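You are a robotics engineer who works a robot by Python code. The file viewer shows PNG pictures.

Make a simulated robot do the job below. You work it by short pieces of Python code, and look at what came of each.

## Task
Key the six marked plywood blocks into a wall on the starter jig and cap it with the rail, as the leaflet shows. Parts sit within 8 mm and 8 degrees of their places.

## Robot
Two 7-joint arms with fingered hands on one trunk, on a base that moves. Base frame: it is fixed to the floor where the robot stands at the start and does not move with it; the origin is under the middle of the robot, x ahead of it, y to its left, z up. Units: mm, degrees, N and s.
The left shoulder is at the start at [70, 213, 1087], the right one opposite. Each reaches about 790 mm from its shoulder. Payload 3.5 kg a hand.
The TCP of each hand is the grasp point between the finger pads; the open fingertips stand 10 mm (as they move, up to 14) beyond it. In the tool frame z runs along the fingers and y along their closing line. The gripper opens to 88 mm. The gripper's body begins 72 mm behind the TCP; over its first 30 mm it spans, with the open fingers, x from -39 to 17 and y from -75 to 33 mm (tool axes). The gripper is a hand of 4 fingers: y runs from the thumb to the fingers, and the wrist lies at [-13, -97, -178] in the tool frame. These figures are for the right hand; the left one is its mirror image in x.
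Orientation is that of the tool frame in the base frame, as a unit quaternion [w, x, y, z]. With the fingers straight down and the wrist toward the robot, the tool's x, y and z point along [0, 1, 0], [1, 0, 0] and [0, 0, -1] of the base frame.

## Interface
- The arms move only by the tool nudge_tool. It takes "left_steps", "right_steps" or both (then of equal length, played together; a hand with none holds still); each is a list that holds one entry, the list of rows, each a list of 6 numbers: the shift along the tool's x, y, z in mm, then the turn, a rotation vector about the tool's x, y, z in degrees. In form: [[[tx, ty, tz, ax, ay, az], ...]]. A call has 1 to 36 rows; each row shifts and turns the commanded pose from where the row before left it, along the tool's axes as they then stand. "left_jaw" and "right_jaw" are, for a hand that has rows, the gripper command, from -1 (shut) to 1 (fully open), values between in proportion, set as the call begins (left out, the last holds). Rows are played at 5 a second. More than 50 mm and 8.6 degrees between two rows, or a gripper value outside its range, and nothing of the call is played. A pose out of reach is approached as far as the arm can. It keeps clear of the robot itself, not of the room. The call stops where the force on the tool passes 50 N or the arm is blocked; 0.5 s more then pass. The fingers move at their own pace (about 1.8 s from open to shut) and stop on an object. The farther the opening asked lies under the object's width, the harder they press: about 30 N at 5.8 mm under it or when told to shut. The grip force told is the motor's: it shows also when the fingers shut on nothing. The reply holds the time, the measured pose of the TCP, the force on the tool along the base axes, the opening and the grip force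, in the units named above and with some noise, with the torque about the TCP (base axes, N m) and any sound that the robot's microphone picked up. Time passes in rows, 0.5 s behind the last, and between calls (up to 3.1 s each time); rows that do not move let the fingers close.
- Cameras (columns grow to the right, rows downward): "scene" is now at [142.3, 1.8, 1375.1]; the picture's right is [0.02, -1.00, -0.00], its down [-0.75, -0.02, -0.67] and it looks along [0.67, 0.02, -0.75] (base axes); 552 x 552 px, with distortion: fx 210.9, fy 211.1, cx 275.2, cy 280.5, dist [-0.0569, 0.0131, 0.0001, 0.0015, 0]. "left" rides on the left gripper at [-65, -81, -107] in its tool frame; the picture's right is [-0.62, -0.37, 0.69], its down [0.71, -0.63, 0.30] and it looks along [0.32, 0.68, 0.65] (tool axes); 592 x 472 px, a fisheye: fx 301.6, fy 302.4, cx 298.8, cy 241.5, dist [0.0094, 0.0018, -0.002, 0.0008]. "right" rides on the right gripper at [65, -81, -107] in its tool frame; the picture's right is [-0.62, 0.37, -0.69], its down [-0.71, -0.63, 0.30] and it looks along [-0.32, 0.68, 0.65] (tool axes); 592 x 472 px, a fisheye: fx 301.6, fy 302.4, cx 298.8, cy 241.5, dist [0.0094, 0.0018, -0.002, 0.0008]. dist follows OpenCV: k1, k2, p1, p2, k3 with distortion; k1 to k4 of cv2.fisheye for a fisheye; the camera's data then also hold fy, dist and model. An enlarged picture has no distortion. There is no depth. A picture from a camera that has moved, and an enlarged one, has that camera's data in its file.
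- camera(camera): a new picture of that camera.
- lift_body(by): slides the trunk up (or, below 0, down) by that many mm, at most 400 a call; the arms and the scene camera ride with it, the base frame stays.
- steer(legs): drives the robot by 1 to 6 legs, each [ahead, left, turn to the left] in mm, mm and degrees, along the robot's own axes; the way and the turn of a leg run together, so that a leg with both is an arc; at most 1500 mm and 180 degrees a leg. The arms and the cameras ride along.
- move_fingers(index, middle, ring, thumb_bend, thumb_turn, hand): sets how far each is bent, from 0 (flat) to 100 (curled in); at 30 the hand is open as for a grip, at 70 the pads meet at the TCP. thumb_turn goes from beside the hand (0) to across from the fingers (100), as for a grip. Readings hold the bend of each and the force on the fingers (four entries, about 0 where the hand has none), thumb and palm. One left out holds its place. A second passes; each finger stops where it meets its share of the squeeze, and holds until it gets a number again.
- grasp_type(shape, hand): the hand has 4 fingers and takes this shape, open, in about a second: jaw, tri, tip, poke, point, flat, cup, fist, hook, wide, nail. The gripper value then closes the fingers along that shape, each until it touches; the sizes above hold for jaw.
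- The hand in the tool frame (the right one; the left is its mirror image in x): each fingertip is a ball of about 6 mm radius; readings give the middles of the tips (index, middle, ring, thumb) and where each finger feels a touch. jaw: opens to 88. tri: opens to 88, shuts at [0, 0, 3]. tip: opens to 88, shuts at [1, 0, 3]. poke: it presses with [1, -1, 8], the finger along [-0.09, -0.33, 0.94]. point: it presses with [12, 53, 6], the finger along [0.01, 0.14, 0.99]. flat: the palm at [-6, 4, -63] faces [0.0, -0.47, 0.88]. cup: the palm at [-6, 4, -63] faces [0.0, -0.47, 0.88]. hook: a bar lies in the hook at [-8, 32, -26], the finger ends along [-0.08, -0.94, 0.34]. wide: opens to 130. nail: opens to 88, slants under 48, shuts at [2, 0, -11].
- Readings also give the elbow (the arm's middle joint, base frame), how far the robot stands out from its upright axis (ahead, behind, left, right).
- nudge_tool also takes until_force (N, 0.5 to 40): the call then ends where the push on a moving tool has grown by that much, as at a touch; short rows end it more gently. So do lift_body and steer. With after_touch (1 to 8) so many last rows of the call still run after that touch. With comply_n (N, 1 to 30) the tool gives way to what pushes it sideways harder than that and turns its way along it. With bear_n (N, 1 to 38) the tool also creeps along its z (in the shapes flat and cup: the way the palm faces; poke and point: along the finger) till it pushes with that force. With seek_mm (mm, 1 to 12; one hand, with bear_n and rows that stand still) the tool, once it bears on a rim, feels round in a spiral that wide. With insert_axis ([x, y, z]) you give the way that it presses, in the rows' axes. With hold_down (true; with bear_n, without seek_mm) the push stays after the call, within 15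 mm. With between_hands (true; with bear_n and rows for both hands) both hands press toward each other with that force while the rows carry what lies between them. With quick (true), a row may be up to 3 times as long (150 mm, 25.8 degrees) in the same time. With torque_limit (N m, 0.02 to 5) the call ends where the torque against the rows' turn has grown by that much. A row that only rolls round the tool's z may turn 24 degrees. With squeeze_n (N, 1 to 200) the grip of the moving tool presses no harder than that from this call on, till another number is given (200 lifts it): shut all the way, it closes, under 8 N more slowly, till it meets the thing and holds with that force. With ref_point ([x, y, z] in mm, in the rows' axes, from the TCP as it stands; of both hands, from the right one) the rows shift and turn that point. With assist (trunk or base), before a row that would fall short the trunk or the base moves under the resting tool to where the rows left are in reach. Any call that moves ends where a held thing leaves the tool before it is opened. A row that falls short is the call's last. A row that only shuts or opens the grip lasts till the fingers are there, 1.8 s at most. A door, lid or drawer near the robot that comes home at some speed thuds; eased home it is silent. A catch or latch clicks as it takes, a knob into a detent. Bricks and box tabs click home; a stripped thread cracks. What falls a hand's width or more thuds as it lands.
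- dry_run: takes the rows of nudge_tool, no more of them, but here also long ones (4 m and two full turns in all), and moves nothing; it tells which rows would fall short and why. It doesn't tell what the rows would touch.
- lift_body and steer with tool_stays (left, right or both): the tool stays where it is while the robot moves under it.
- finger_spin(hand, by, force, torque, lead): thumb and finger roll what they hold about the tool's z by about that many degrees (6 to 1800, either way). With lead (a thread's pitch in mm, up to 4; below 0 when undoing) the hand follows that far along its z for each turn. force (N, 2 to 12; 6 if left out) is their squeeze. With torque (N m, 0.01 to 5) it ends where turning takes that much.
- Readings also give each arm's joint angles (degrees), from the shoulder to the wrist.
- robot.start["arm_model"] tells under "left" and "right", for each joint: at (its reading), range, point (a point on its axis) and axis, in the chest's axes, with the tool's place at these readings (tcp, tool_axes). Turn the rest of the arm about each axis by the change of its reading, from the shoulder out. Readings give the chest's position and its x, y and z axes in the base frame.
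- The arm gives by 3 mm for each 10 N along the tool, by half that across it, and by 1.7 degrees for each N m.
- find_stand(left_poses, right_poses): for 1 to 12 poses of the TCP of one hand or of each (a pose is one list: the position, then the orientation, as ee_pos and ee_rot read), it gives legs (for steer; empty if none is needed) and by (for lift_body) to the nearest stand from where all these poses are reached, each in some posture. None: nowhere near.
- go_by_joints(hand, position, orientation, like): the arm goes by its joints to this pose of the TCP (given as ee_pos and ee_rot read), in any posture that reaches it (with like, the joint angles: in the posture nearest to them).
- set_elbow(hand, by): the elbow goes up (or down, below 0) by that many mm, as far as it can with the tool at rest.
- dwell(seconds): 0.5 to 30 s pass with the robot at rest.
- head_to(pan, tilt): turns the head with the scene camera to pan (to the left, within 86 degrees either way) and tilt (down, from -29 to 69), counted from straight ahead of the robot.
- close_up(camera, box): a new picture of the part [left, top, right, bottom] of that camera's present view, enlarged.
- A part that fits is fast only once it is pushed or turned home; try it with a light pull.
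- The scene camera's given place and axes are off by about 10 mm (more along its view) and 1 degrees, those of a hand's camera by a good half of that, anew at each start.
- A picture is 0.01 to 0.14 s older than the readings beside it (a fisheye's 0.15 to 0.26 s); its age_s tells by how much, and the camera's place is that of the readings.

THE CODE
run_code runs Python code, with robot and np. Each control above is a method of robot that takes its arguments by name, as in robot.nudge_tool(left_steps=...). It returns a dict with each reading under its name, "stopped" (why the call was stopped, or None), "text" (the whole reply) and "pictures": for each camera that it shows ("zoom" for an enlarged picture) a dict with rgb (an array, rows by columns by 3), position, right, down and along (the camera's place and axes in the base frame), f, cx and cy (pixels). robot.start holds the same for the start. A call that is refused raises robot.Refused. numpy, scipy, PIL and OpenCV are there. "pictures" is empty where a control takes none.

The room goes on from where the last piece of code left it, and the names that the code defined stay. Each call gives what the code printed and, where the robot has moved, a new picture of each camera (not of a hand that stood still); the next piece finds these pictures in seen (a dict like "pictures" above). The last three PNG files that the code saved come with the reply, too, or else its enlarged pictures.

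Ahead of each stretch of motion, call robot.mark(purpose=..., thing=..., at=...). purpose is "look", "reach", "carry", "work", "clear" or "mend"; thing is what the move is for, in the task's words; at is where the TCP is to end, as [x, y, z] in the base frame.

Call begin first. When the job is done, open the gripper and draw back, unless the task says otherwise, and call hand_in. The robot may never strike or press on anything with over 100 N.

Request:
begin()

```text
The code runs in /workdir/runs/start0.
clock: 0.0
left_ee_pos: [540.3, 156.3, 1040.2]
left_ee_rot: [-0.001, 0.707, 0.707, -0.001]
left_force: [-0.9, -0.1, -0.1]
left_torque: [-0.02, 0.0, -0.02]
left_grip_width: 87.5
left_gripper_force: 0.0
left_shape: jaw
left_bend: [30.0, 30.0, 30.0, 30.0, 97.0]
left_finger forces: [0.1, 0.1, 0.0, 0.1, 0.0, 0.1]
left_fingertips: [[-5.5, 49.1, 2.3], [8.6, 49.9, 3.0], [22.4, 50.2, -0.2], [0.4, -49.5, 1.5]]
left_joint angles: [156.9, 15.2, 28.8, 106.0, 33.6, -15.6, -7.4]
left_elbow: [207.0, 277.8, 1341.1]
right_ee_pos: [448.2, -283.3, 970.7]
right_ee_rot: [-0.001, 0.707, 0.707, -0.001]
right_force: [0.4, 0.7, 0.2]
right_torque: [-0.01, -0.01, -0.01]
right_grip_width: 87.7
right_gripper_force: 0.1
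right_shape: jaw
right_bend: [30.0, 30.0, 30.0, 30.0, 97.0]
right_finger forces: [0.0, 0.0, 0.0, 0.0, 0.0, 0.0]
right_fingertips: [[4.8, 49.1, 2.6], [-9.0, 50.2, 3.3], [-22.5, 49.6, 0.2], [0.4, -50.0, 0.5]]
right_joint angles: [167.3, 3.0, -20.3, 130.6, -13.5, -0.9, -15.4]
right_elbow: [156.9, -238.9, 1368.7]
trunk travel left (down, up): [-650.0, 190.0]
robot x, y, heading: [1.1, -1.2, 0.0]
stands out: [604.0, 265.0, 343.0, 345.0]
chest position: [3.0, 0.5, 1086.7]
chest axes: [[1.0, 0.0, -0.0026], [0.0, 1.0, 0.0002], [0.0026, -0.0002, 1.0]]
head pan, tilt: [1.3, 48.1]
at 0 s; pictures: scene, right, left
```

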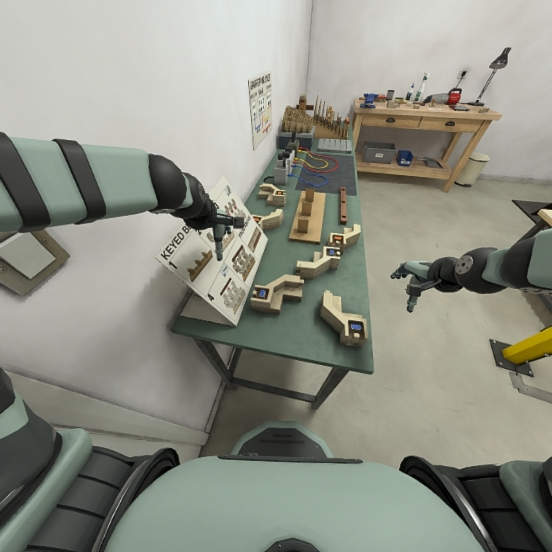

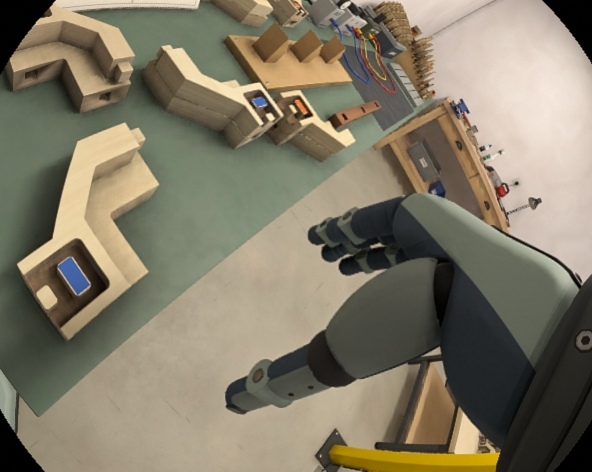

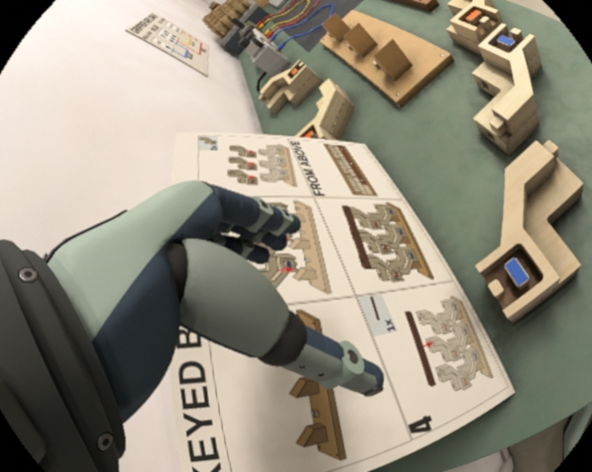

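```python
from PIL import Image
import os
print(os.getcwd())
print(robot.start.keys())
for k,p in robot.start['pictures'].items():
    print(k,{a:(b if a!='rgb' else b.shape) for a,b in p.items()})
print(robot.start['arm_model'])
def cu(cam,box,name):
    r=robot.close_up(camera=cam,box=box)
    p=r['pictures']['zoom']
    Image.fromarray(p['rgb']).save(name)
    return p
z1=cu('scene',[150,170,290,330],'z1.png')
z2=cu('scene',[240,170,380,360],'z2.png')
print({a:(b if a!='rgb' else b.shape) for a,b in z1.items()})
```

```text
/workdir/runs/start0
dict_keys(['stopped', 'text', 'clock', 'left_ee_pos', 'left_ee_rot', 'left_force', 'left_torque', 'left_grip_width', 'left_gripper_force', 'left_shape', 'left_bend', 'left_finger forces', 'left_fingertips', 'left_joint angles', 'left_elbow', 'right_ee_pos', 'right_ee_rot', 'right_force', 'right_torque', 'right_grip_width', 'right_gripper_force', 'right_shape', 'right_bend', 'right_finger forces', 'right_fingertips', 'right_joint angles', 'right_elbow', 'trunk travel left (down, up)', 'robot x, y, heading', 'stands out', 'chest position', 'chest axes', 'head pan, tilt', 'pictures', 'arm_model'])
scene {'position': array([ 142.3,    1.8, 1375.1]), 'right': array([ 2.280e-02, -9.997e-01, -3.000e-04]), 'down': array([-0.7463, -0.0168, -0.6654]), 'along': array([ 0.6653,  0.0153, -0.7465]), 'f': 210.9, 'cx': 275.2, 'cy': 280.5, 'fy': 211.1, 'dist': array([-0.0569,  0.0131,  0.0001,  0.0015,  0.    ]), 'model': 'radial', 'age_s': 0.029, 'rgb': (552, 552, 3)}
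right {'position': array([ 367.8, -220.5, 1079.6]), 'right': array([ 0.3689, -0.6195,  0.6929]), 'down': array([-0.6307, -0.7145, -0.3029]), 'along': array([ 0.6827, -0.3252, -0.6543]), 'f': 301.6, 'cx': 298.8, 'cy': 241.5, 'fy': 302.4, 'dist': array([ 0.0094,  0.0018, -0.002 ,  0.0008]), 'model': 'fisheye', 'age_s': 0.171, 'rgb': (472, 592, 3)}
left {'position': array([ 458.2,   89.7, 1146.7]), 'right': array([-0.3688, -0.6201, -0.6925]), 'down': array([-0.6296,  0.7147, -0.3046]), 'along': array([ 0.6838,  0.3237, -0.654 ]), 'f': 301.6, 'cx': 298.8, 'cy': 241.5, 'fy': 302.4, 'dist': array([ 0.0094,  0.0018, -0.002 ,  0.0008]), 'model': 'fisheye', 'age_s': 0.193, 'rgb': (472, 592, 3)}
{'left': {'at': [156.95, 15.23, 28.84, 106.0, 33.61, -15.64, -7.44], 'range': [[-66.0, 170.0], [-23.0, 147.0], [-147.0, 147.0], [2.0, 144.0], [-84.0, 84.0], [-115.0, 115.0], [-172.0, 172.0]], 'point': [[67.2, 145.6, 0.3], [67.2, 213.1, 0.3], [100.4, 236.4, 79.0], [202.7, 277.2, 256.1], [379.5, 165.6, 177.0], [437.0, 168.1, 133.3], [470.3, 168.1, 89.5]], 'axis': [[0.0, -1.0, 0.0002], [-0.9212, 0.0001, 0.3892], [-0.3755, -0.2628, -0.8888], [0.3549, 0.8451, -0.3999], [0.597, 0.1244, 0.7926], [0.1028, -0.9916, 0.0782], [-0.6052, 0.0, 0.7961]], 'slides': [False, False, False, False, False, False, False], 'tcp': [534.6, 155.5, -44.2], 'tool_axes': [[0.0003, 1.0, 0.0002], [1.0, -0.0003, 0.0043], [0.0043, 0.0002, -1.0]]}, 'right': {'at': [167.28, 2.96, -20.34, 130.61, -13.53, -0.87, -15.36], 'range': [[-66.0, 170.0], [-23.0, 147.0], [-147.0, 147.0], [2.0, 144.0], [-84.0, 84.0], [-115.0, 115.0], [-172.0, 172.0]], 'point': [[67.2, -145.2, 0.4], [67.2, -212.7, 0.4], [86.4, -217.2, 86.7], [157.7, -237.9, 281.6], [301.5, -296.5, 121.0], [346.1, -296.8, 64.0], [379.4, -296.9, 20.3]], 'axis': [[0.0, -1.0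, 0.0002], [0.976, 0.0, -0.2176], [0.2174, -0.0514, 0.9747], [0.3497, 0.9364, -0.0286], [-0.7582, 0.265, -0.5957], [-0.2113, -0.9642, -0.1599], [0.6052, -0.0006, -0.7961]], 'slides': [False, False, False, False, False, False, False], 'tcp': [443.8, -284.4, -113.4], 'tool_axes': [[0.0005, 1.0, -0.0004], [1.0, -0.0005, 0.0042], [0.0042, -0.0004, -1.0]]}}
{'position': array([ 142.3,    1.8, 1375.1]), 'right': array([ 2.280e-02, -9.997e-01, -3.000e-04]), 'down': array([-0.7463, -0.0168, -0.6654]), 'along': array([ 0.6653,  0.0153, -0.7465]), 'f': 705.7, 'cx': 468.2, 'cy': 382.4, 'age_s': 0.029, 'rgb': (552, 552, 3)}
at 0 s; pictures: z1.png, z2.png
```

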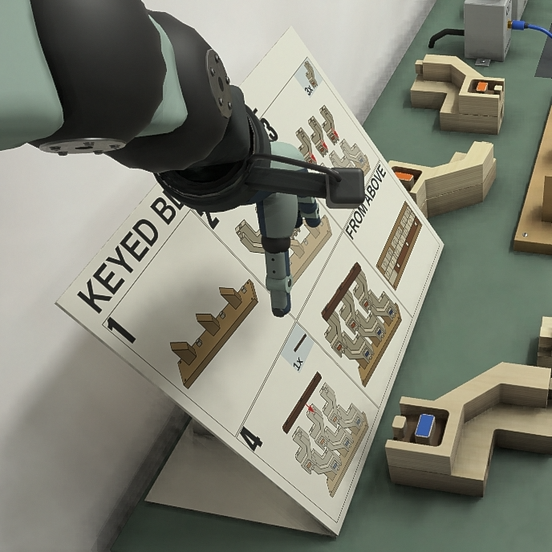

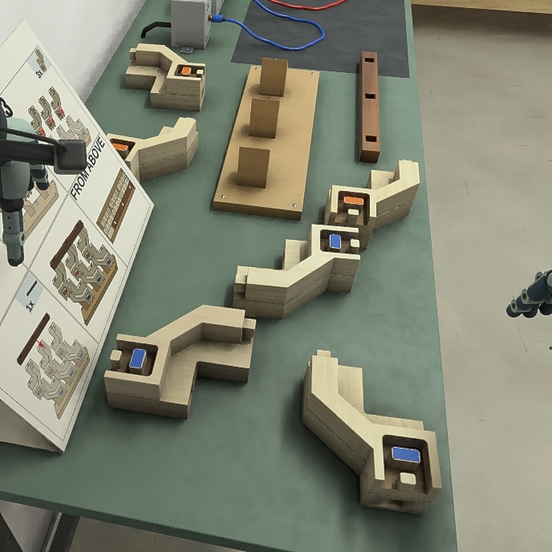

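```python
z1=cu('left',[190,120,390,300],'z1.png')
z2=cu('left',[310,190,510,420],'z2.png')
z3=cu('left',[180,190,370,472],'z3.png')
```

```text
at 0 s; pictures: z1.png, z2.png, z3.png
```

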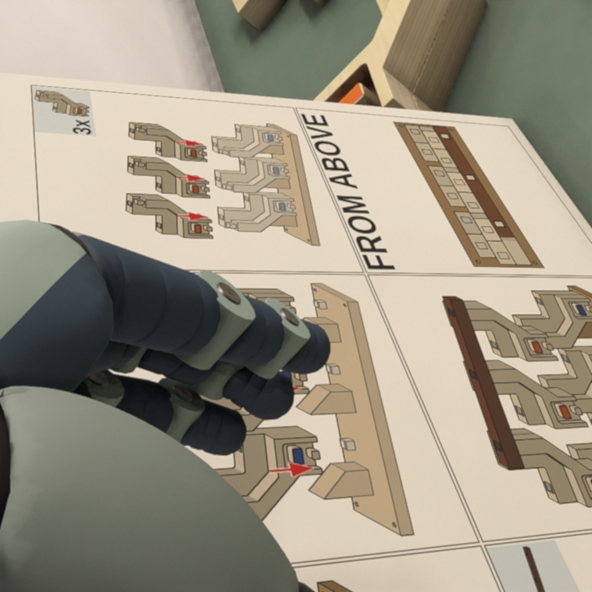

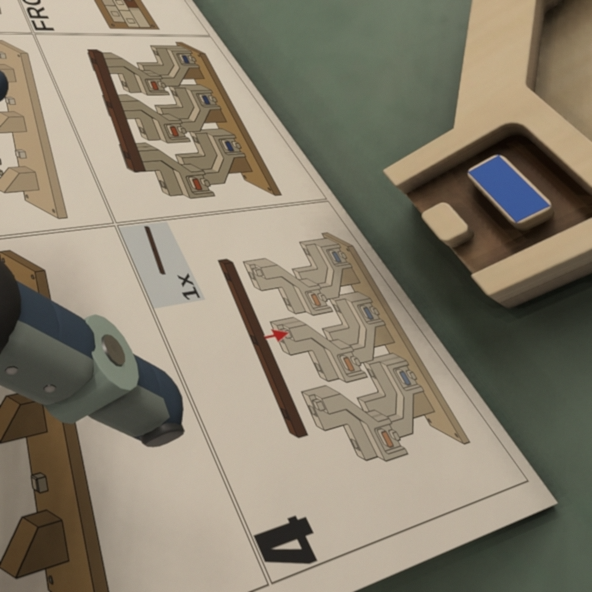

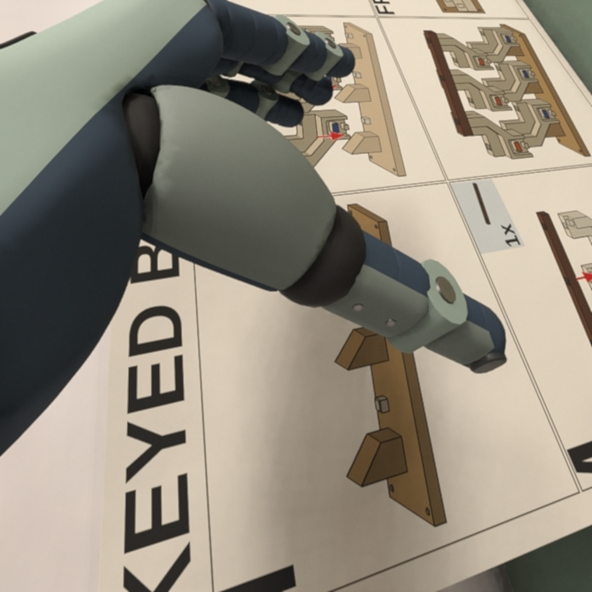

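```python
z1=cu('right',[0,110,200,350],'z1.png')
z2=cu('right',[0,0,150,130],'z2.png')
z3=cu('right',[130,10,390,180],'z3.png')
```

```text
at 0 s; pictures: z1.png, z2.png, z3.png
```

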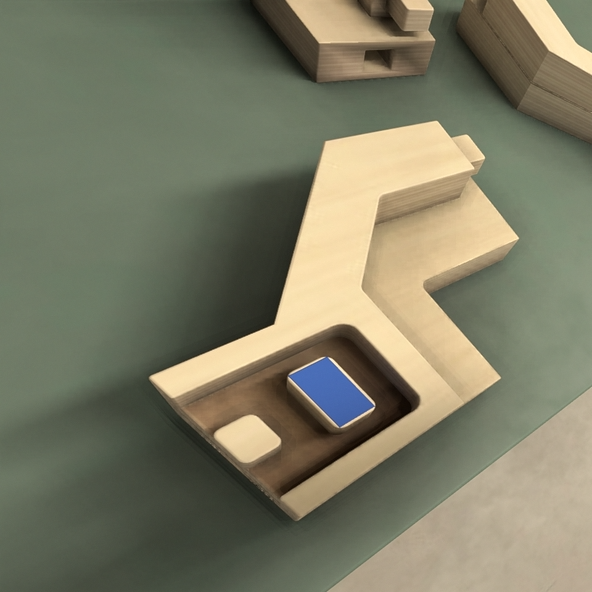

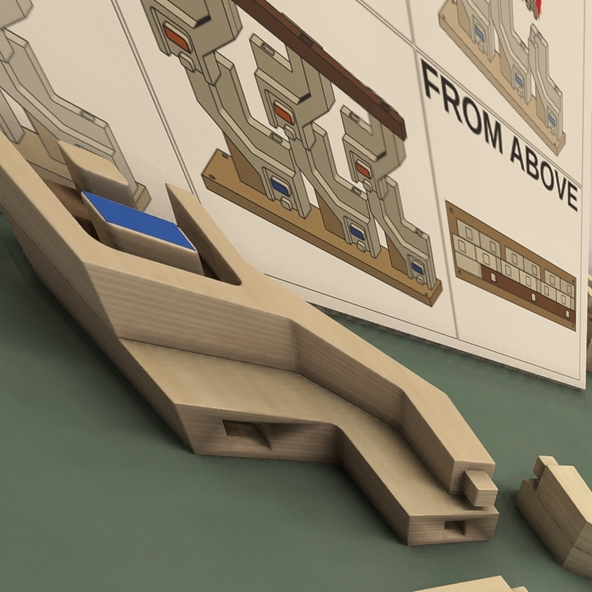

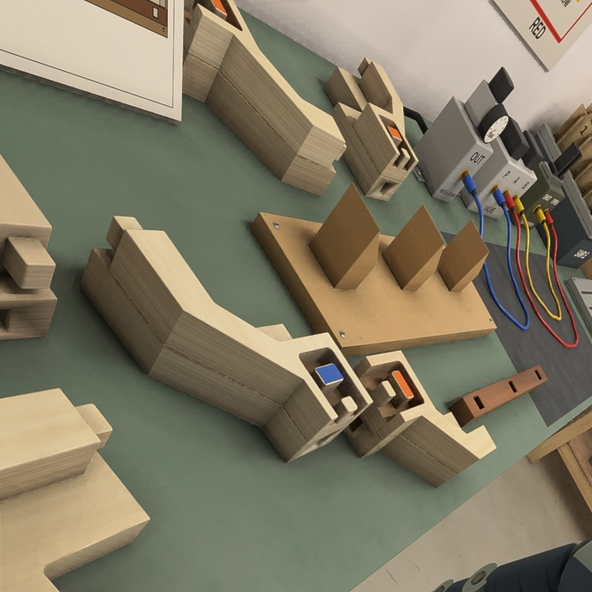

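```python
import cv2, pickle
from scipy.spatial.transform import Rotation as Rot
np.set_printoptions(precision=2,suppress=True,linewidth=160)
def ray(p,u,v):
    m=p.get('model',None)
    f=p['f']; fy=p.get('fy',f)
    K=np.array([[f,0,p['cx']],[0,fy,p['cy']],[0,0,1.]])
    pt=np.array([[[u,v]]],float)
    if m=='radial':
        x,y=cv2.undistortPointsIter(pt,K,np.array(p['dist'],float),None,None,(cv2.TERM_CRITERIA_COUNT|cv2.TERM_CRITERIA_EPS,100,1e-9))[0,0]
    elif m=='fisheye':
        x,y=cv2.fisheye.undistortPoints(pt,K,np.array(p['dist'],float))[0,0]
    else:
        x,y=(u-p['cx'])/f,(v-p['cy'])/fy
    d=x*np.array(p['right'])+y*np.array(p['down'])+np.array(p['along'])
    return np.array(p['position'],float),d/np.linalg.norm(d)
def proj(p,P):
    P=np.atleast_2d(np.array(P,float))-p['position']
    C=np.stack([P@p['right'],P@p['down'],P@p['along']],1)
    m=p.get('model',None); f=p['f']; fy=p.get('fy',f)
    if m=='radial':
        k1,k2,p1,p2,k3=p['dist']; x=C[:,0]/C[:,2]; y=C[:,1]/C[:,2]; r2=x*x+y*y
        s=1+k1*r2+k2*r2**2+k3*r2**3
        xd=x*s+2*p1*x*y+p2*(r2+2*x*x); yd=y*s+p1*(r2+2*y*y)+2*p2*x*y
    elif m=='fisheye':
        r=np.hypot(C[:,0],C[:,1])+1e-12; th=np.arctan2(r,C[:,2]); k=p['dist']
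        td=th*(1+k[0]*th**2+k[1]*th**4+k[2]*th**6+k[3]*th**8)
        xd=td*C[:,0]/r; yd=td*C[:,1]/r
    else:
        xd=C[:,0]/C[:,2]; yd=C[:,1]/C[:,2]
    return np.stack([f*xd+p['cx'],fy*yd+p['cy']],1)
def onz(p,u,v,z):
    o,d=ray(p,u,v); return o+d*(z-o[2])/d[2]
def tri(obs):
    A=np.zeros((3,3));b=np.zeros(3);R=[]
    for p,u,v in obs:
        o,d=ray(p,u,v);M=np.eye(3)-np.outer(d,d);A+=M;b+=M@o;R.append((o,M))
    X=np.linalg.solve(A,b)
    return X,[round(float(np.linalg.norm(M@(X-o))),1) for o,M in R]
PICS={}
def cu(cam,box,name):
    r=robot.close_up(camera=cam,box=[int(b) for b in box])
    p=r['pictures']['zoom']
    Image.fromarray(p['rgb']).save(name+'.png' if not name.endswith('.png') else name)
    PICS[name.replace('.png','')]=p
    return p
S0=robot.start['pictures']
sc,rc,lc=S0['scene'],S0['right'],S0['left']
print('blue1',tri([(sc,356,327),(rc,73,275)]))
print('blue2',tri([(sc,261,293),(lc,516,272)]))
print('blue3',tri([(sc,332,252),(lc,507,41),(rc,259,102)]))
print('corner',tri([(sc,373,374),(rc,39,416)]))
for n,(u,v) in dict(c1=(373,374),c2=(171,331),far=(356,160),jig1=(289,240),jig2=(320,243),jig3=(326,194),jig4=(302,192),rail=(343,222),rail2=(343,188),leaf=(236,325),leaf2=(268,239)).items():
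    print(n,onz(sc,u,v,760))
```

```text
blue1 (array([ 405.27, -197.84,  904.21]), [4.9, 4.9])
blue2 (array([515.37,  57.85, 897.68]), [7.1, 7.1])
blue3 (array([ 711.89, -180.85,  869.32]), [18.1, 9.8, 8.3])
corner (array([ 316.12, -237.28,  837.01]), [0.3, 0.3])
c1 [ 341.17 -271.2   760.  ]
c2 [461.92 350.28 760.  ]
far [2053.6  -628.88  760.  ]
jig1 [948.03 -44.9  760.  ]
jig2 [ 929.14 -188.96  760.  ]
jig3 [1423.51 -287.11  760.  ]
jig4 [1445.41 -138.06  760.  ]
rail [1109.57 -331.87  760.  ]
rail2 [1514.23 -412.05  760.  ]
leaf [490.91 139.46 760.  ]
leaf2 [953.54  54.66 760.  ]
at 0 s; pictures: none, as the robot has not moved
```

```python
for n,(u,v) in dict(c1=(373,374),c2=(171,331),far=(356,160),far2=(353,125),jig1=(289,240),jig2=(320,243),jig3=(326,194),jig4=(302,192),rail=(343,222),rail2=(343,188),leaf=(236,325),leaf2=(268,239)).items():
    print(n,onz(sc,u,v,840))
for n,(u,v) in dict(b1=(356,327),b2=(261,293),b3=(332,252),o1=(338,238),o2=(256,220),o3=(279,194)).items():
    print(n,onz(sc,u,v,890))
for n,(u,v) in dict(yel=(492,342),yel2=(503,369),wb=(447,192),wb2=(355,178),pal=(512,375),pal2=(514,390),tri=(513,201),wall1=(207,447),wall2=(10,370),leg=(313,407),leg2=(231,388),base=(283,421)).items():
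    print(n,onz(sc,u,v,0))
z1=cu('scene',[380,170,552,420],'z1')
z2=cu('scene',[280,170,370,260],'z2')
```

```text
c1 [ 315.3  -235.69  840.  ]
c2 [420.35 304.96 840.  ]
far [1805.02 -546.85  840.  ]
far2 [2919.16 -785.38  840.  ]
jig1 [843.23 -38.83 840.  ]
jig2 [ 826.8  -164.15  840.  ]
jig3 [1256.88 -249.53  840.  ]
jig4 [1275.92 -119.87  840.  ]
rail [ 983.77 -288.47  840.  ]
rail2 [1335.8  -358.22  840.  ]
leaf [445.57 121.56 840.  ]
leaf2 [848.03  47.78 840.  ]
b1 [ 417.85 -201.47  890.  ]
b2 [524.71  52.21 890.  ]
b3 [ 713.36 -184.96  890.  ]
o1 [ 795.18 -220.77  890.  ]
o2 [910.33  99.56 890.  ]
o3 [1145.36    6.25  890.  ]
yel [  810.44 -1541.86     0.  ]
yel2 [  619.47 -1489.5      0.  ]
wb [ 3183.89 -2475.99     0.  ]
wb2 [ 3582.56 -1189.85     0.  ]
pal [  581.61 -1522.55     0.  ]
pal2 [  491.98 -1469.15     0.  ]
tri [ 2965.43 -3326.49     0.  ]
wall1 [191.44 362.31   0.  ]
wall2 [ 530.93 1781.43    0.  ]
leg [ 396.2  -209.49    0.  ]
leg2 [487.33 279.35   0.  ]
base [322.86 -36.35   0.  ]
at 0 s; pictures: z1.png, z2.png
```

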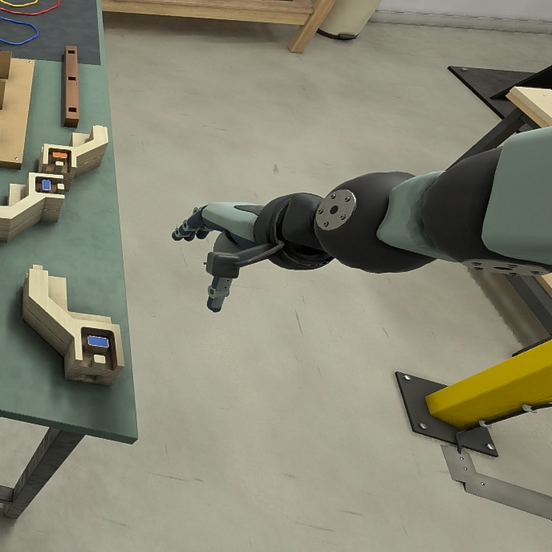

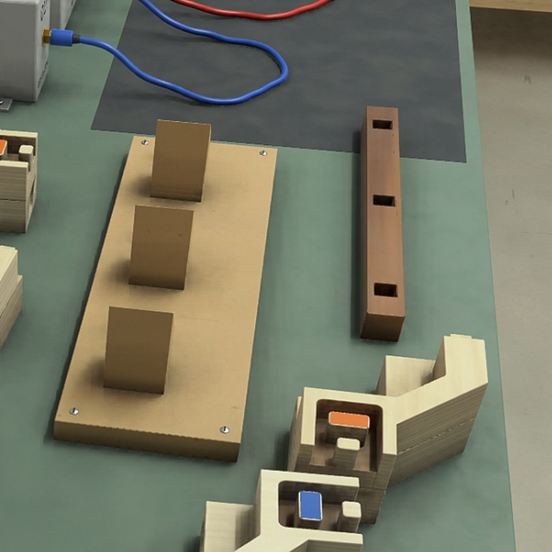

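```python
def twist(dx,dy,th):
    t=np.radians(th)
    if abs(t)<1e-6: return [float(dx),float(dy),0.0]
    V=np.array([[np.sin(t)/t,-(1-np.cos(t))/t],[(1-np.cos(t))/t,np.sin(t)/t]])
    v=np.linalg.solve(V,[dx,dy]); return [float(v[0]),float(v[1]),float(th)]
legs=[[0,-450,0],twist(640,-262,78.5)]
print(legs)
robot.mark(purpose='reach',thing='marked plywood blocks',at=[595,-152,1040])
r=robot.steer(legs=legs)
print(r['text'])
```

```text
[[0, -450, 0], [357.12655550663123, -658.1003989658078, 78.5]]
clock: 6.4
left_ee_pos: [577.8, -167.0, 1041.2]
left_ee_rot: [-0.001, 0.085, 0.996, -0.001]
left_force: [-0.4, -0.4, 0.5]
left_torque: [-0.02, 0.01, 0.01]
left_grip_width: 87.5
left_gripper_force: 0.0
left_shape: jaw
left_bend: [30.0, 30.0, 30.0, 30.0, 97.0]
left_finger forces: [0.0, 0.1, 0.0, 0.0, 0.1, 0.0]
left_fingertips: [[-5.5, 49.1, 2.3], [8.6, 49.9, 3.0], [22.4, 50.2, -0.2], [0.4, -49.5, 1.5]]
left_joint angles: [157.1, 15.3, 28.8, 106.1, 33.6, -15.7, -7.5]
left_elbow: [397.7, -475.8, 1346.5]
right_ee_pos: [995.1, -332.0, 969.9]
right_ee_rot: [-0.001, 0.085, 0.996, 0.0]
right_force: [0.1, -0.1, 1.1]
right_torque: [0.0, -0.04, 0.0]
right_grip_width: 87.7
right_gripper_force: 0.0
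right_shape: jaw
right_bend: [30.0, 30.0, 30.0, 30.0, 97.0]
right_finger forces: [0.1, 0.0, 0.0, 0.1, 0.0, 0.0]
right_fingertips: [[4.8, 49.1, 2.6], [-9.0, 50.2, 3.3], [-22.5, 49.6, 0.2], [0.4, -50.0, 0.5]]
right_joint angles: [167.5, 2.9, -20.4, 130.7, -13.5, -1.0, -15.4]
right_elbow: [898.2, -609.0, 1368.5]
trunk travel left (down, up): [-650.0, 190.0]
robot x, y, heading: [633.7, -725.7, 80.2]
stands out: [604.0, 265.0, 341.0, 347.0]
chest position: [639.2, -722.1, 1087.1]
chest axes: [[0.1703, 0.9854, -0.0034], [-0.9854, 0.1703, 0.002], [0.0025, 0.003, 1.0]]
head pan, tilt: [1.3, 48.1]
cut short: leg 2
at 6 s; pictures: scene, right, left
```

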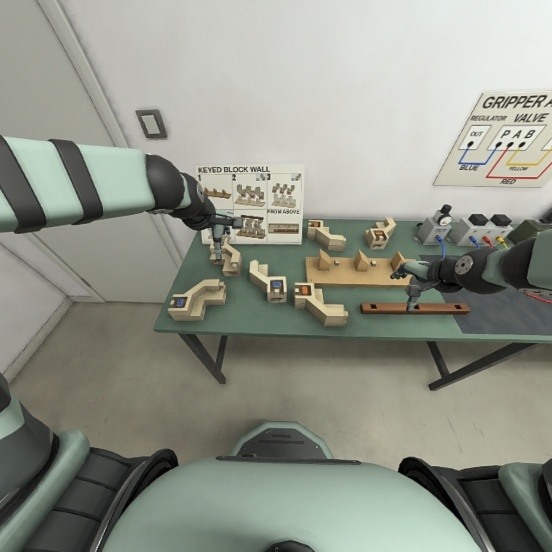

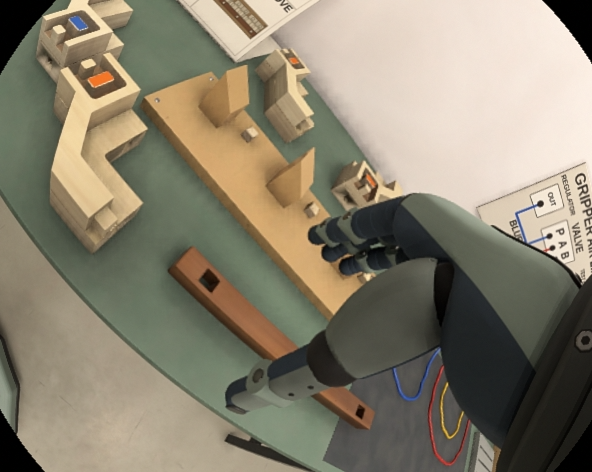

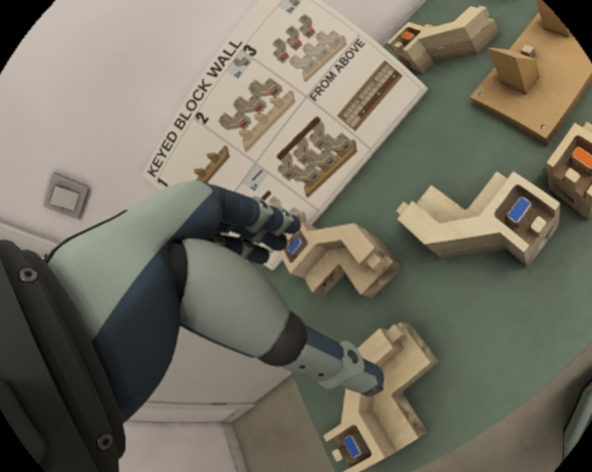

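```python
S1=dict(seen)
def rot_save(name,ang,scale=1.6):
    im=Image.open(name+'.png'); im=im.resize((int(im.width*scale),int(im.height*scale)),Image.LANCZOS).rotate(ang,Image.BICUBIC,expand=False); im.save(name+'.png')
cu('left',[205,55,305,155],'L2'); rot_save('L2',-45)
cu('left',[260,0,360,100],'L3'); rot_save('L3',-45)
cu('left',[265,105,365,205],'L5'); rot_save('L5',-45)
```

```text
at 6 s; pictures: L2.png, L3.png, L5.png
```

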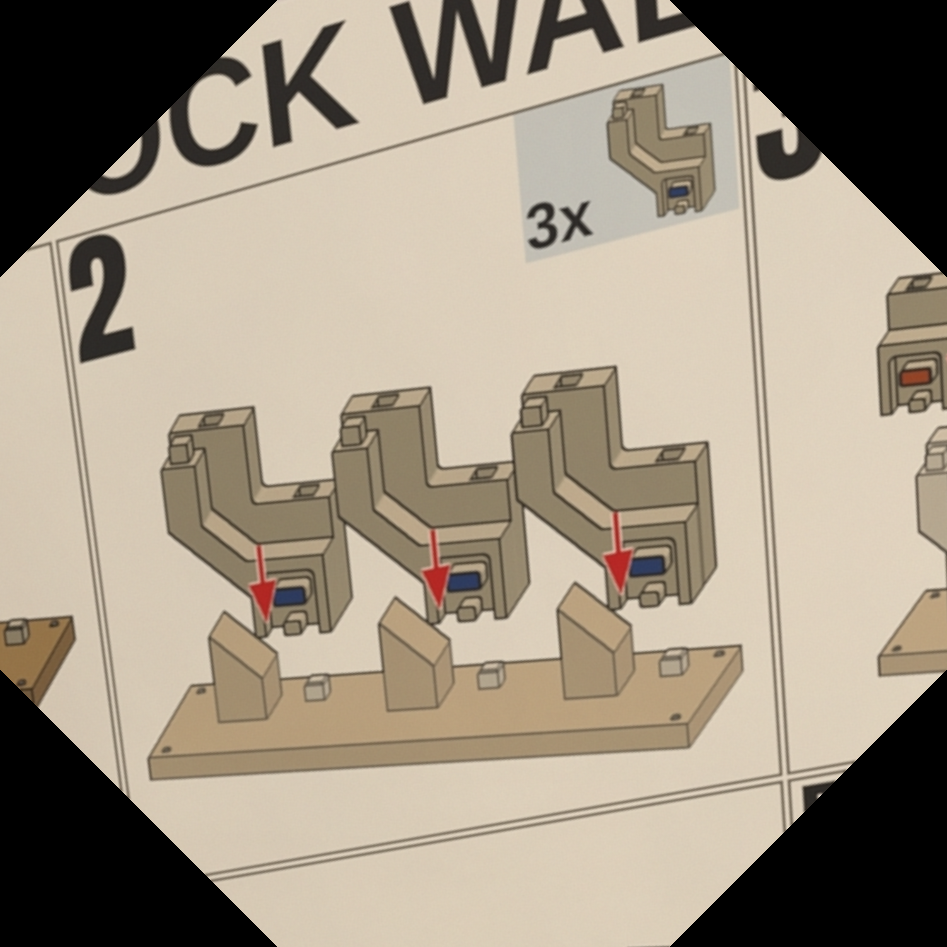

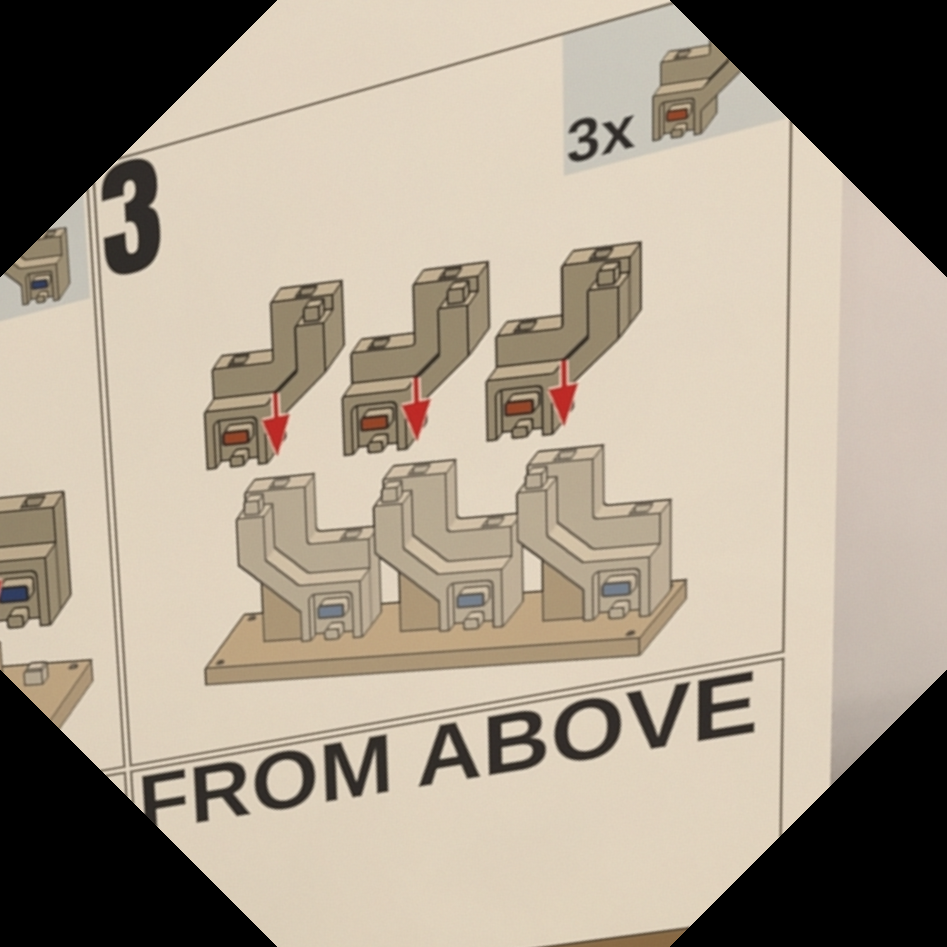

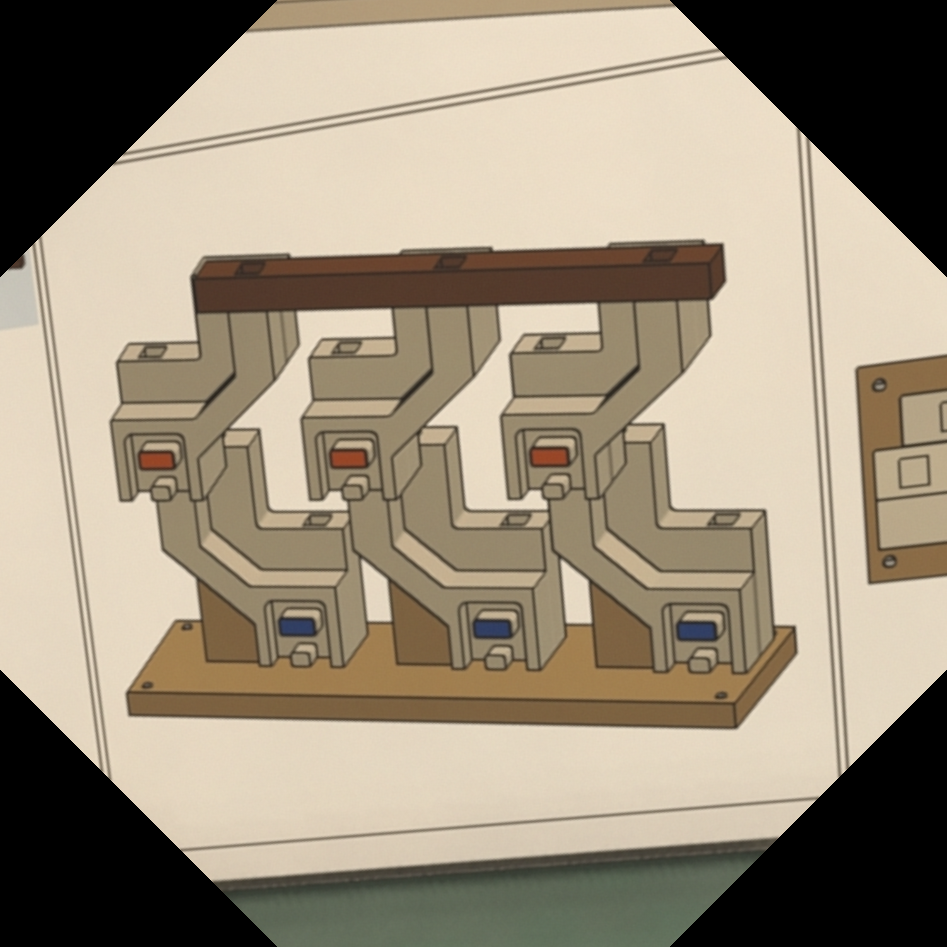

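```python
cu('scene',[192,150,312,255],'SL'); rot_save('SL',0)
cu('left',[315,45,415,145],'L6'); rot_save('L6',-45)
cu('right',[130,50,350,270],'J1'); rot_save('J1',0,1.4)
```

```text
at 6 s; pictures: SL.png, L6.png, J1.png
```

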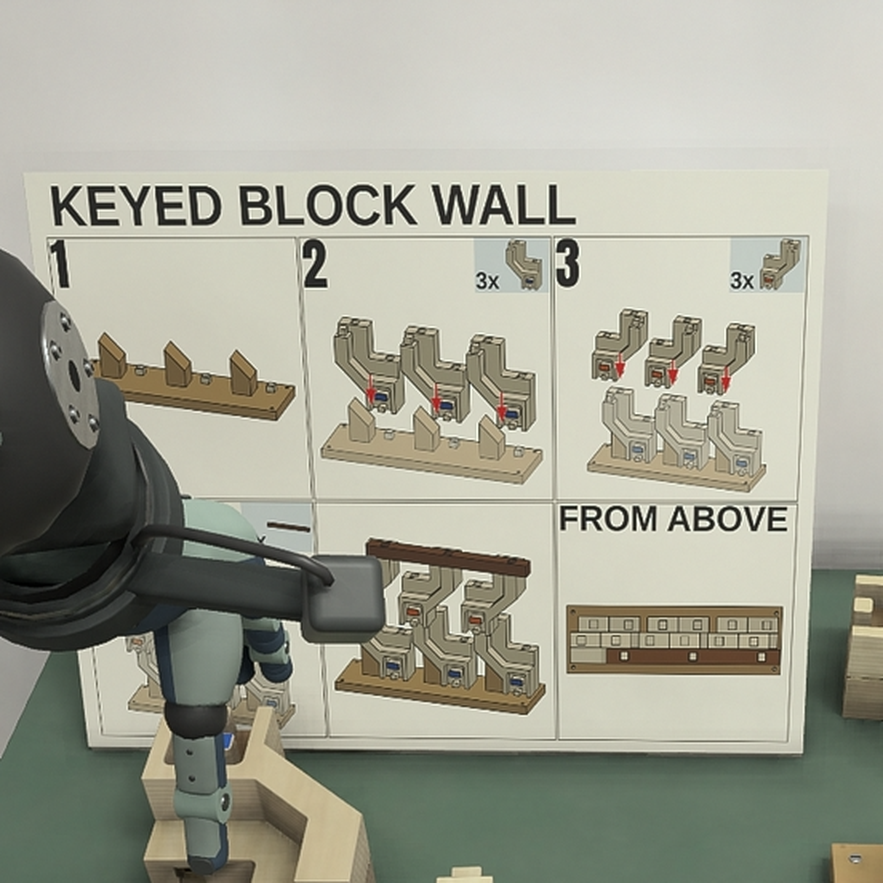

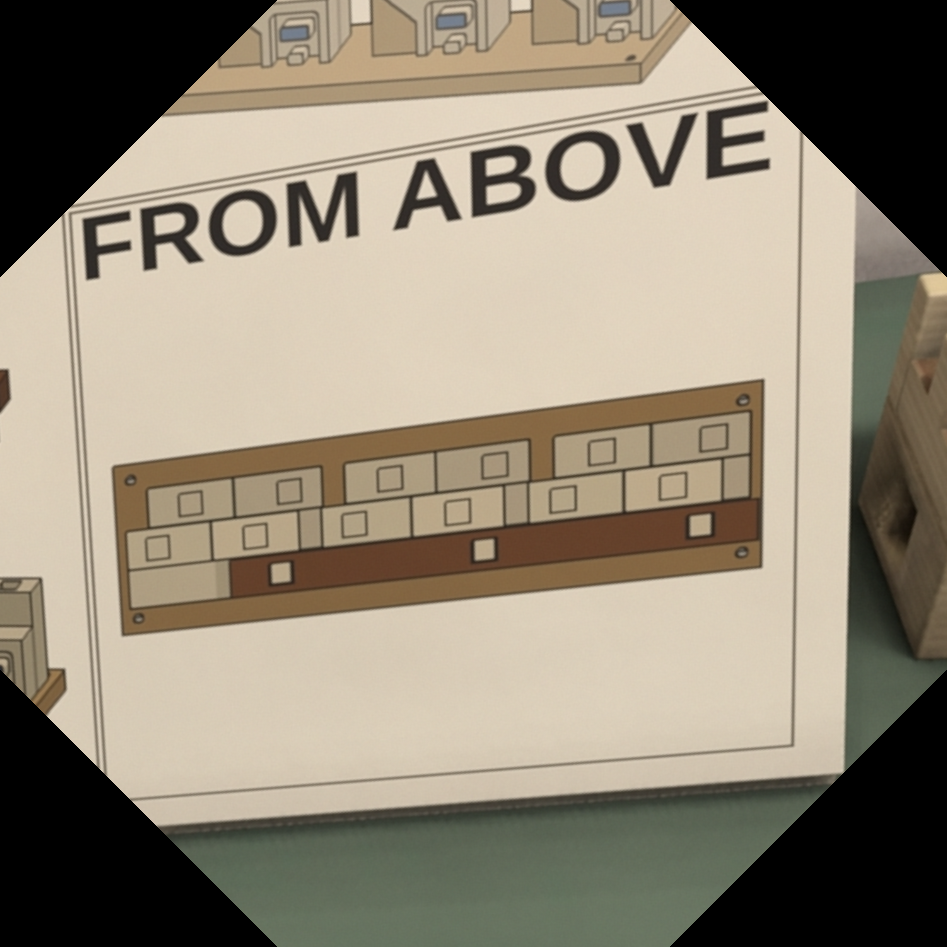

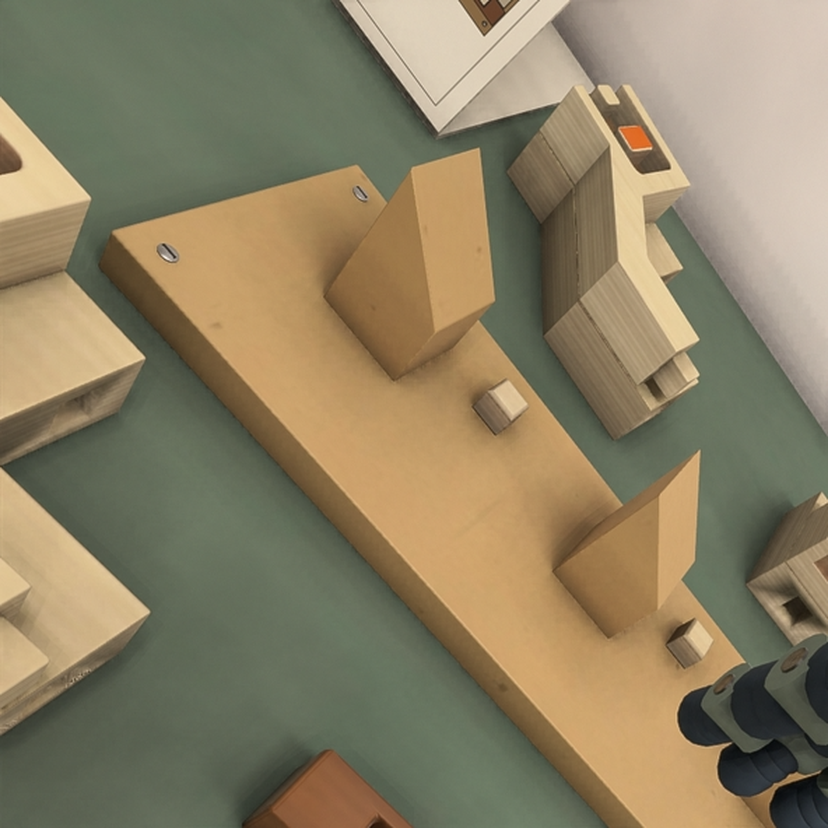

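```python
def big(name,scale=1.6):
    im=Image.fromarray(PICS[name]['rgb']); im=im.resize((int(im.width*scale),int(im.height*scale)),Image.LANCZOS); im.save(name+'.png')
def grid(name,scale=2,step=50,out=None,p=None):
    p=p or PICS[name]
    im=cv2.resize(p['rgb'],None,fx=scale,fy=scale,interpolation=cv2.INTER_CUBIC)
    H,W=p['rgb'].shape[:2]
    for u in range(0,W,step):
        x=int((u+0.5)*scale-0.5); cv2.line(im,(x,0),(x,10),(255,0,0),1); cv2.putText(im,str(u),(x+2,22),0,0.4,(255,0,0),1)
    for v in range(0,H,step):
        y=int((v+0.5)*scale-0.5); cv2.line(im,(0,y),(10,y),(255,0,0),1); cv2.putText(im,str(v),(12,y+4),0,0.4,(255,0,0),1)
    Image.fromarray(im).save((out or name)+'.png')
cu('left',[385,125,575,315],'b3L'); grid('b3L')
cu('right',[15,45,195,265],'o1R'); grid('o1R')
cu('scene',[240,245,352,340],'b3S'); grid('b3S')
```

```text
at 6 s; pictures: b3L.png, o1R.png, b3S.png
```

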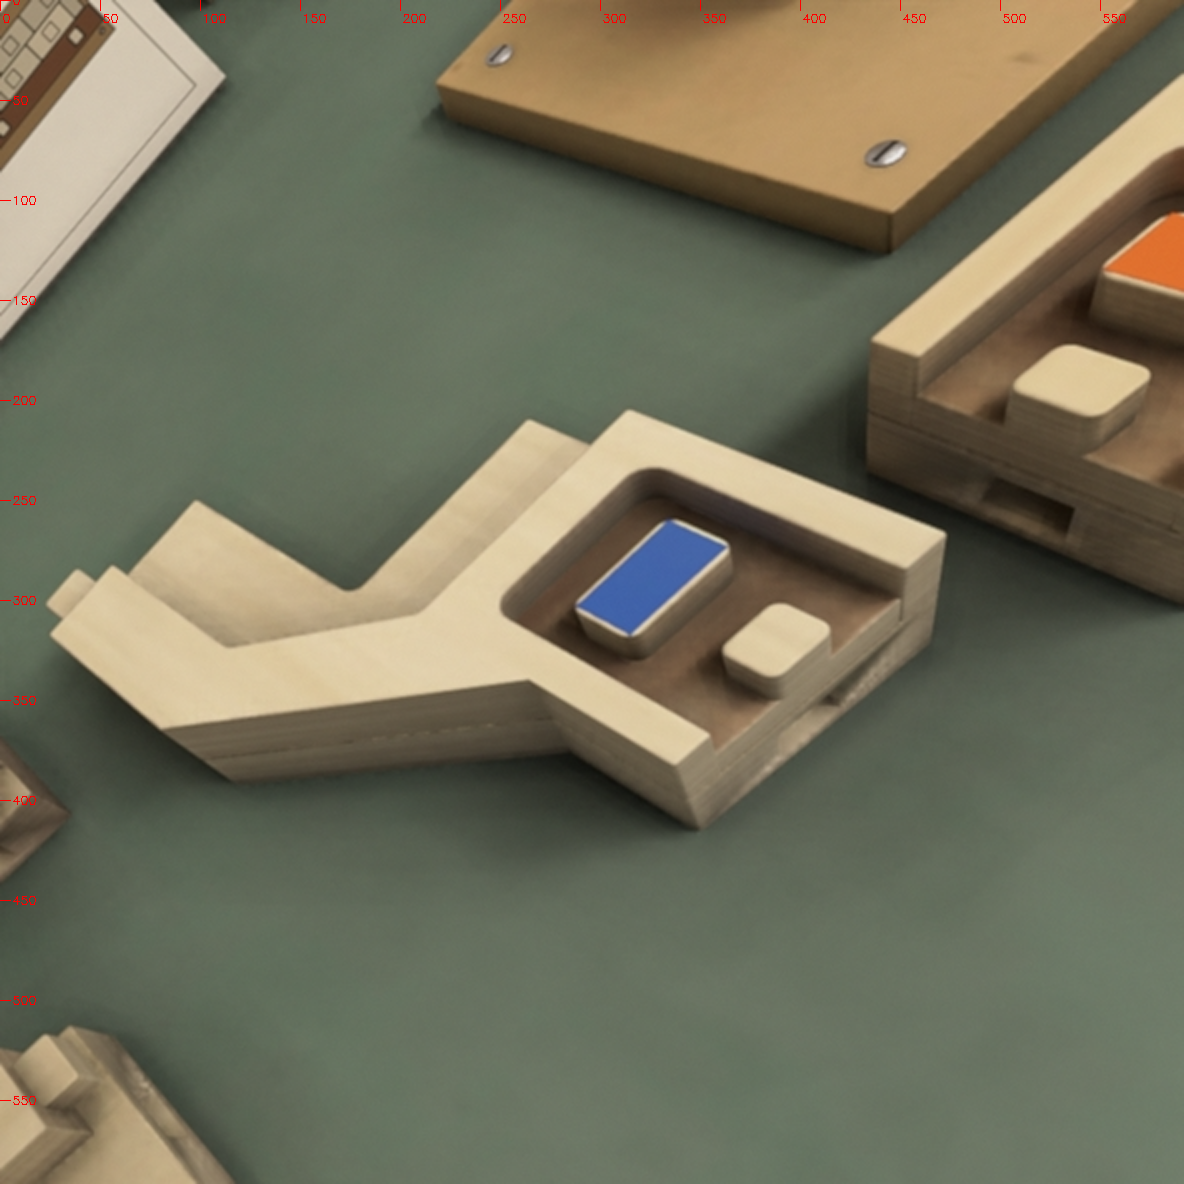

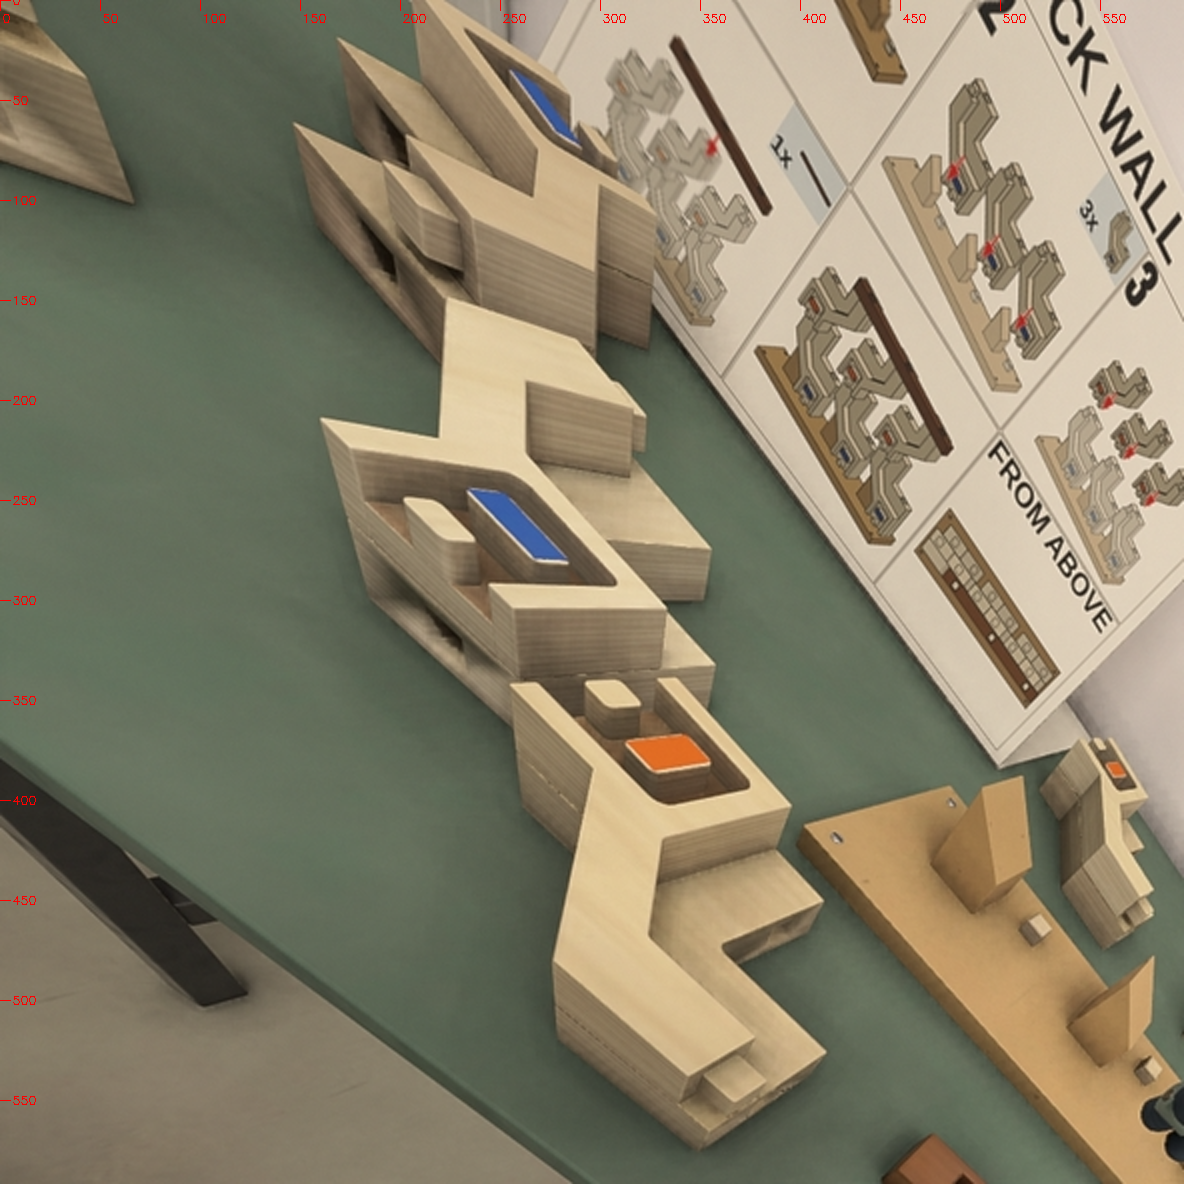

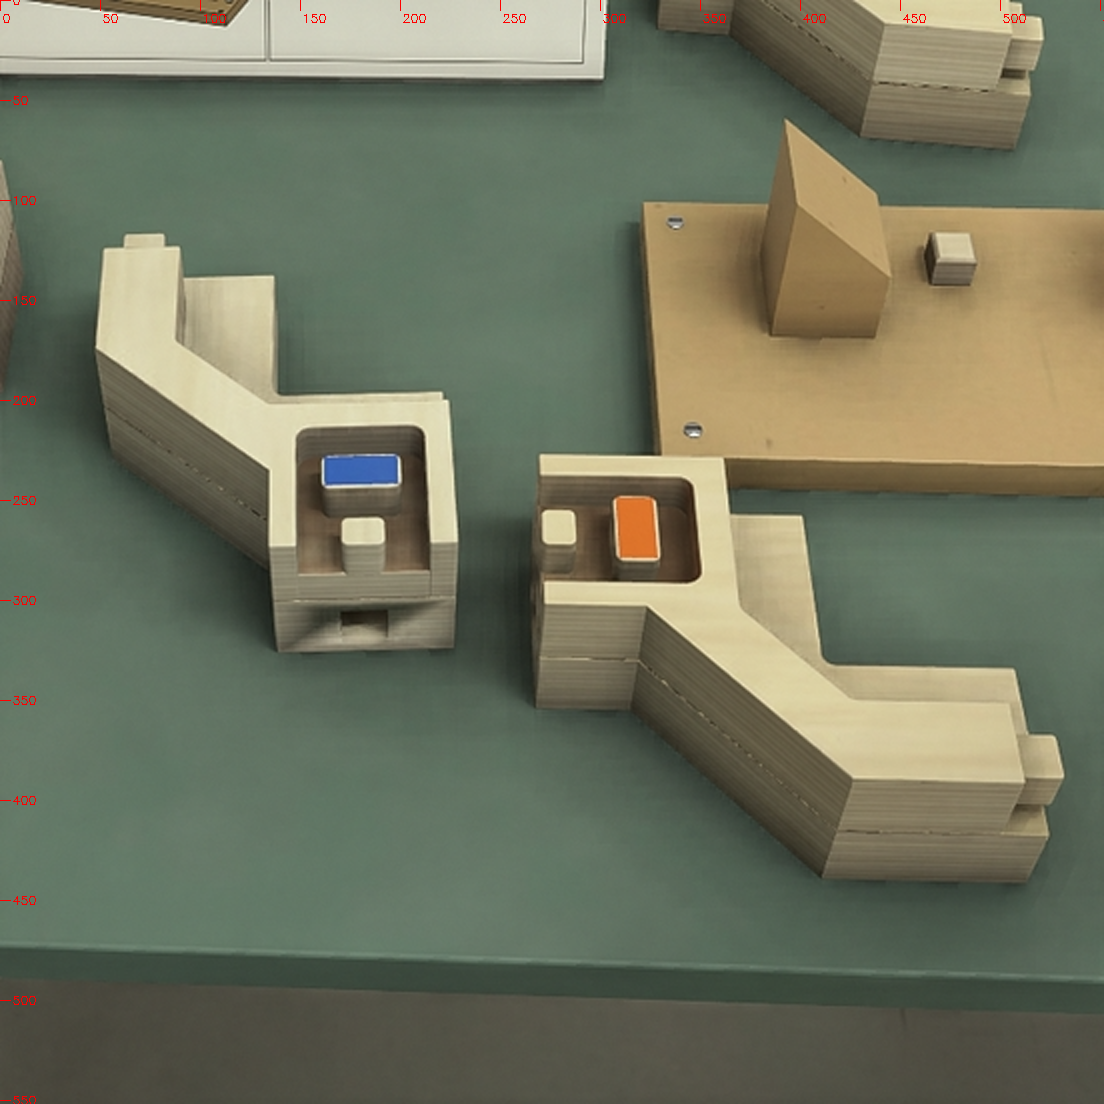

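```python
cu('scene',[298,235,420,300],'jigS'); grid('jigS')
cu('right',[135,55,375,320],'jigR'); grid('jigR')
cu('left',[455,0,592,150],'jigL'); grid('jigL')
```

```text
at 6 s; pictures: jigS.png, jigR.png, jigL.png
```

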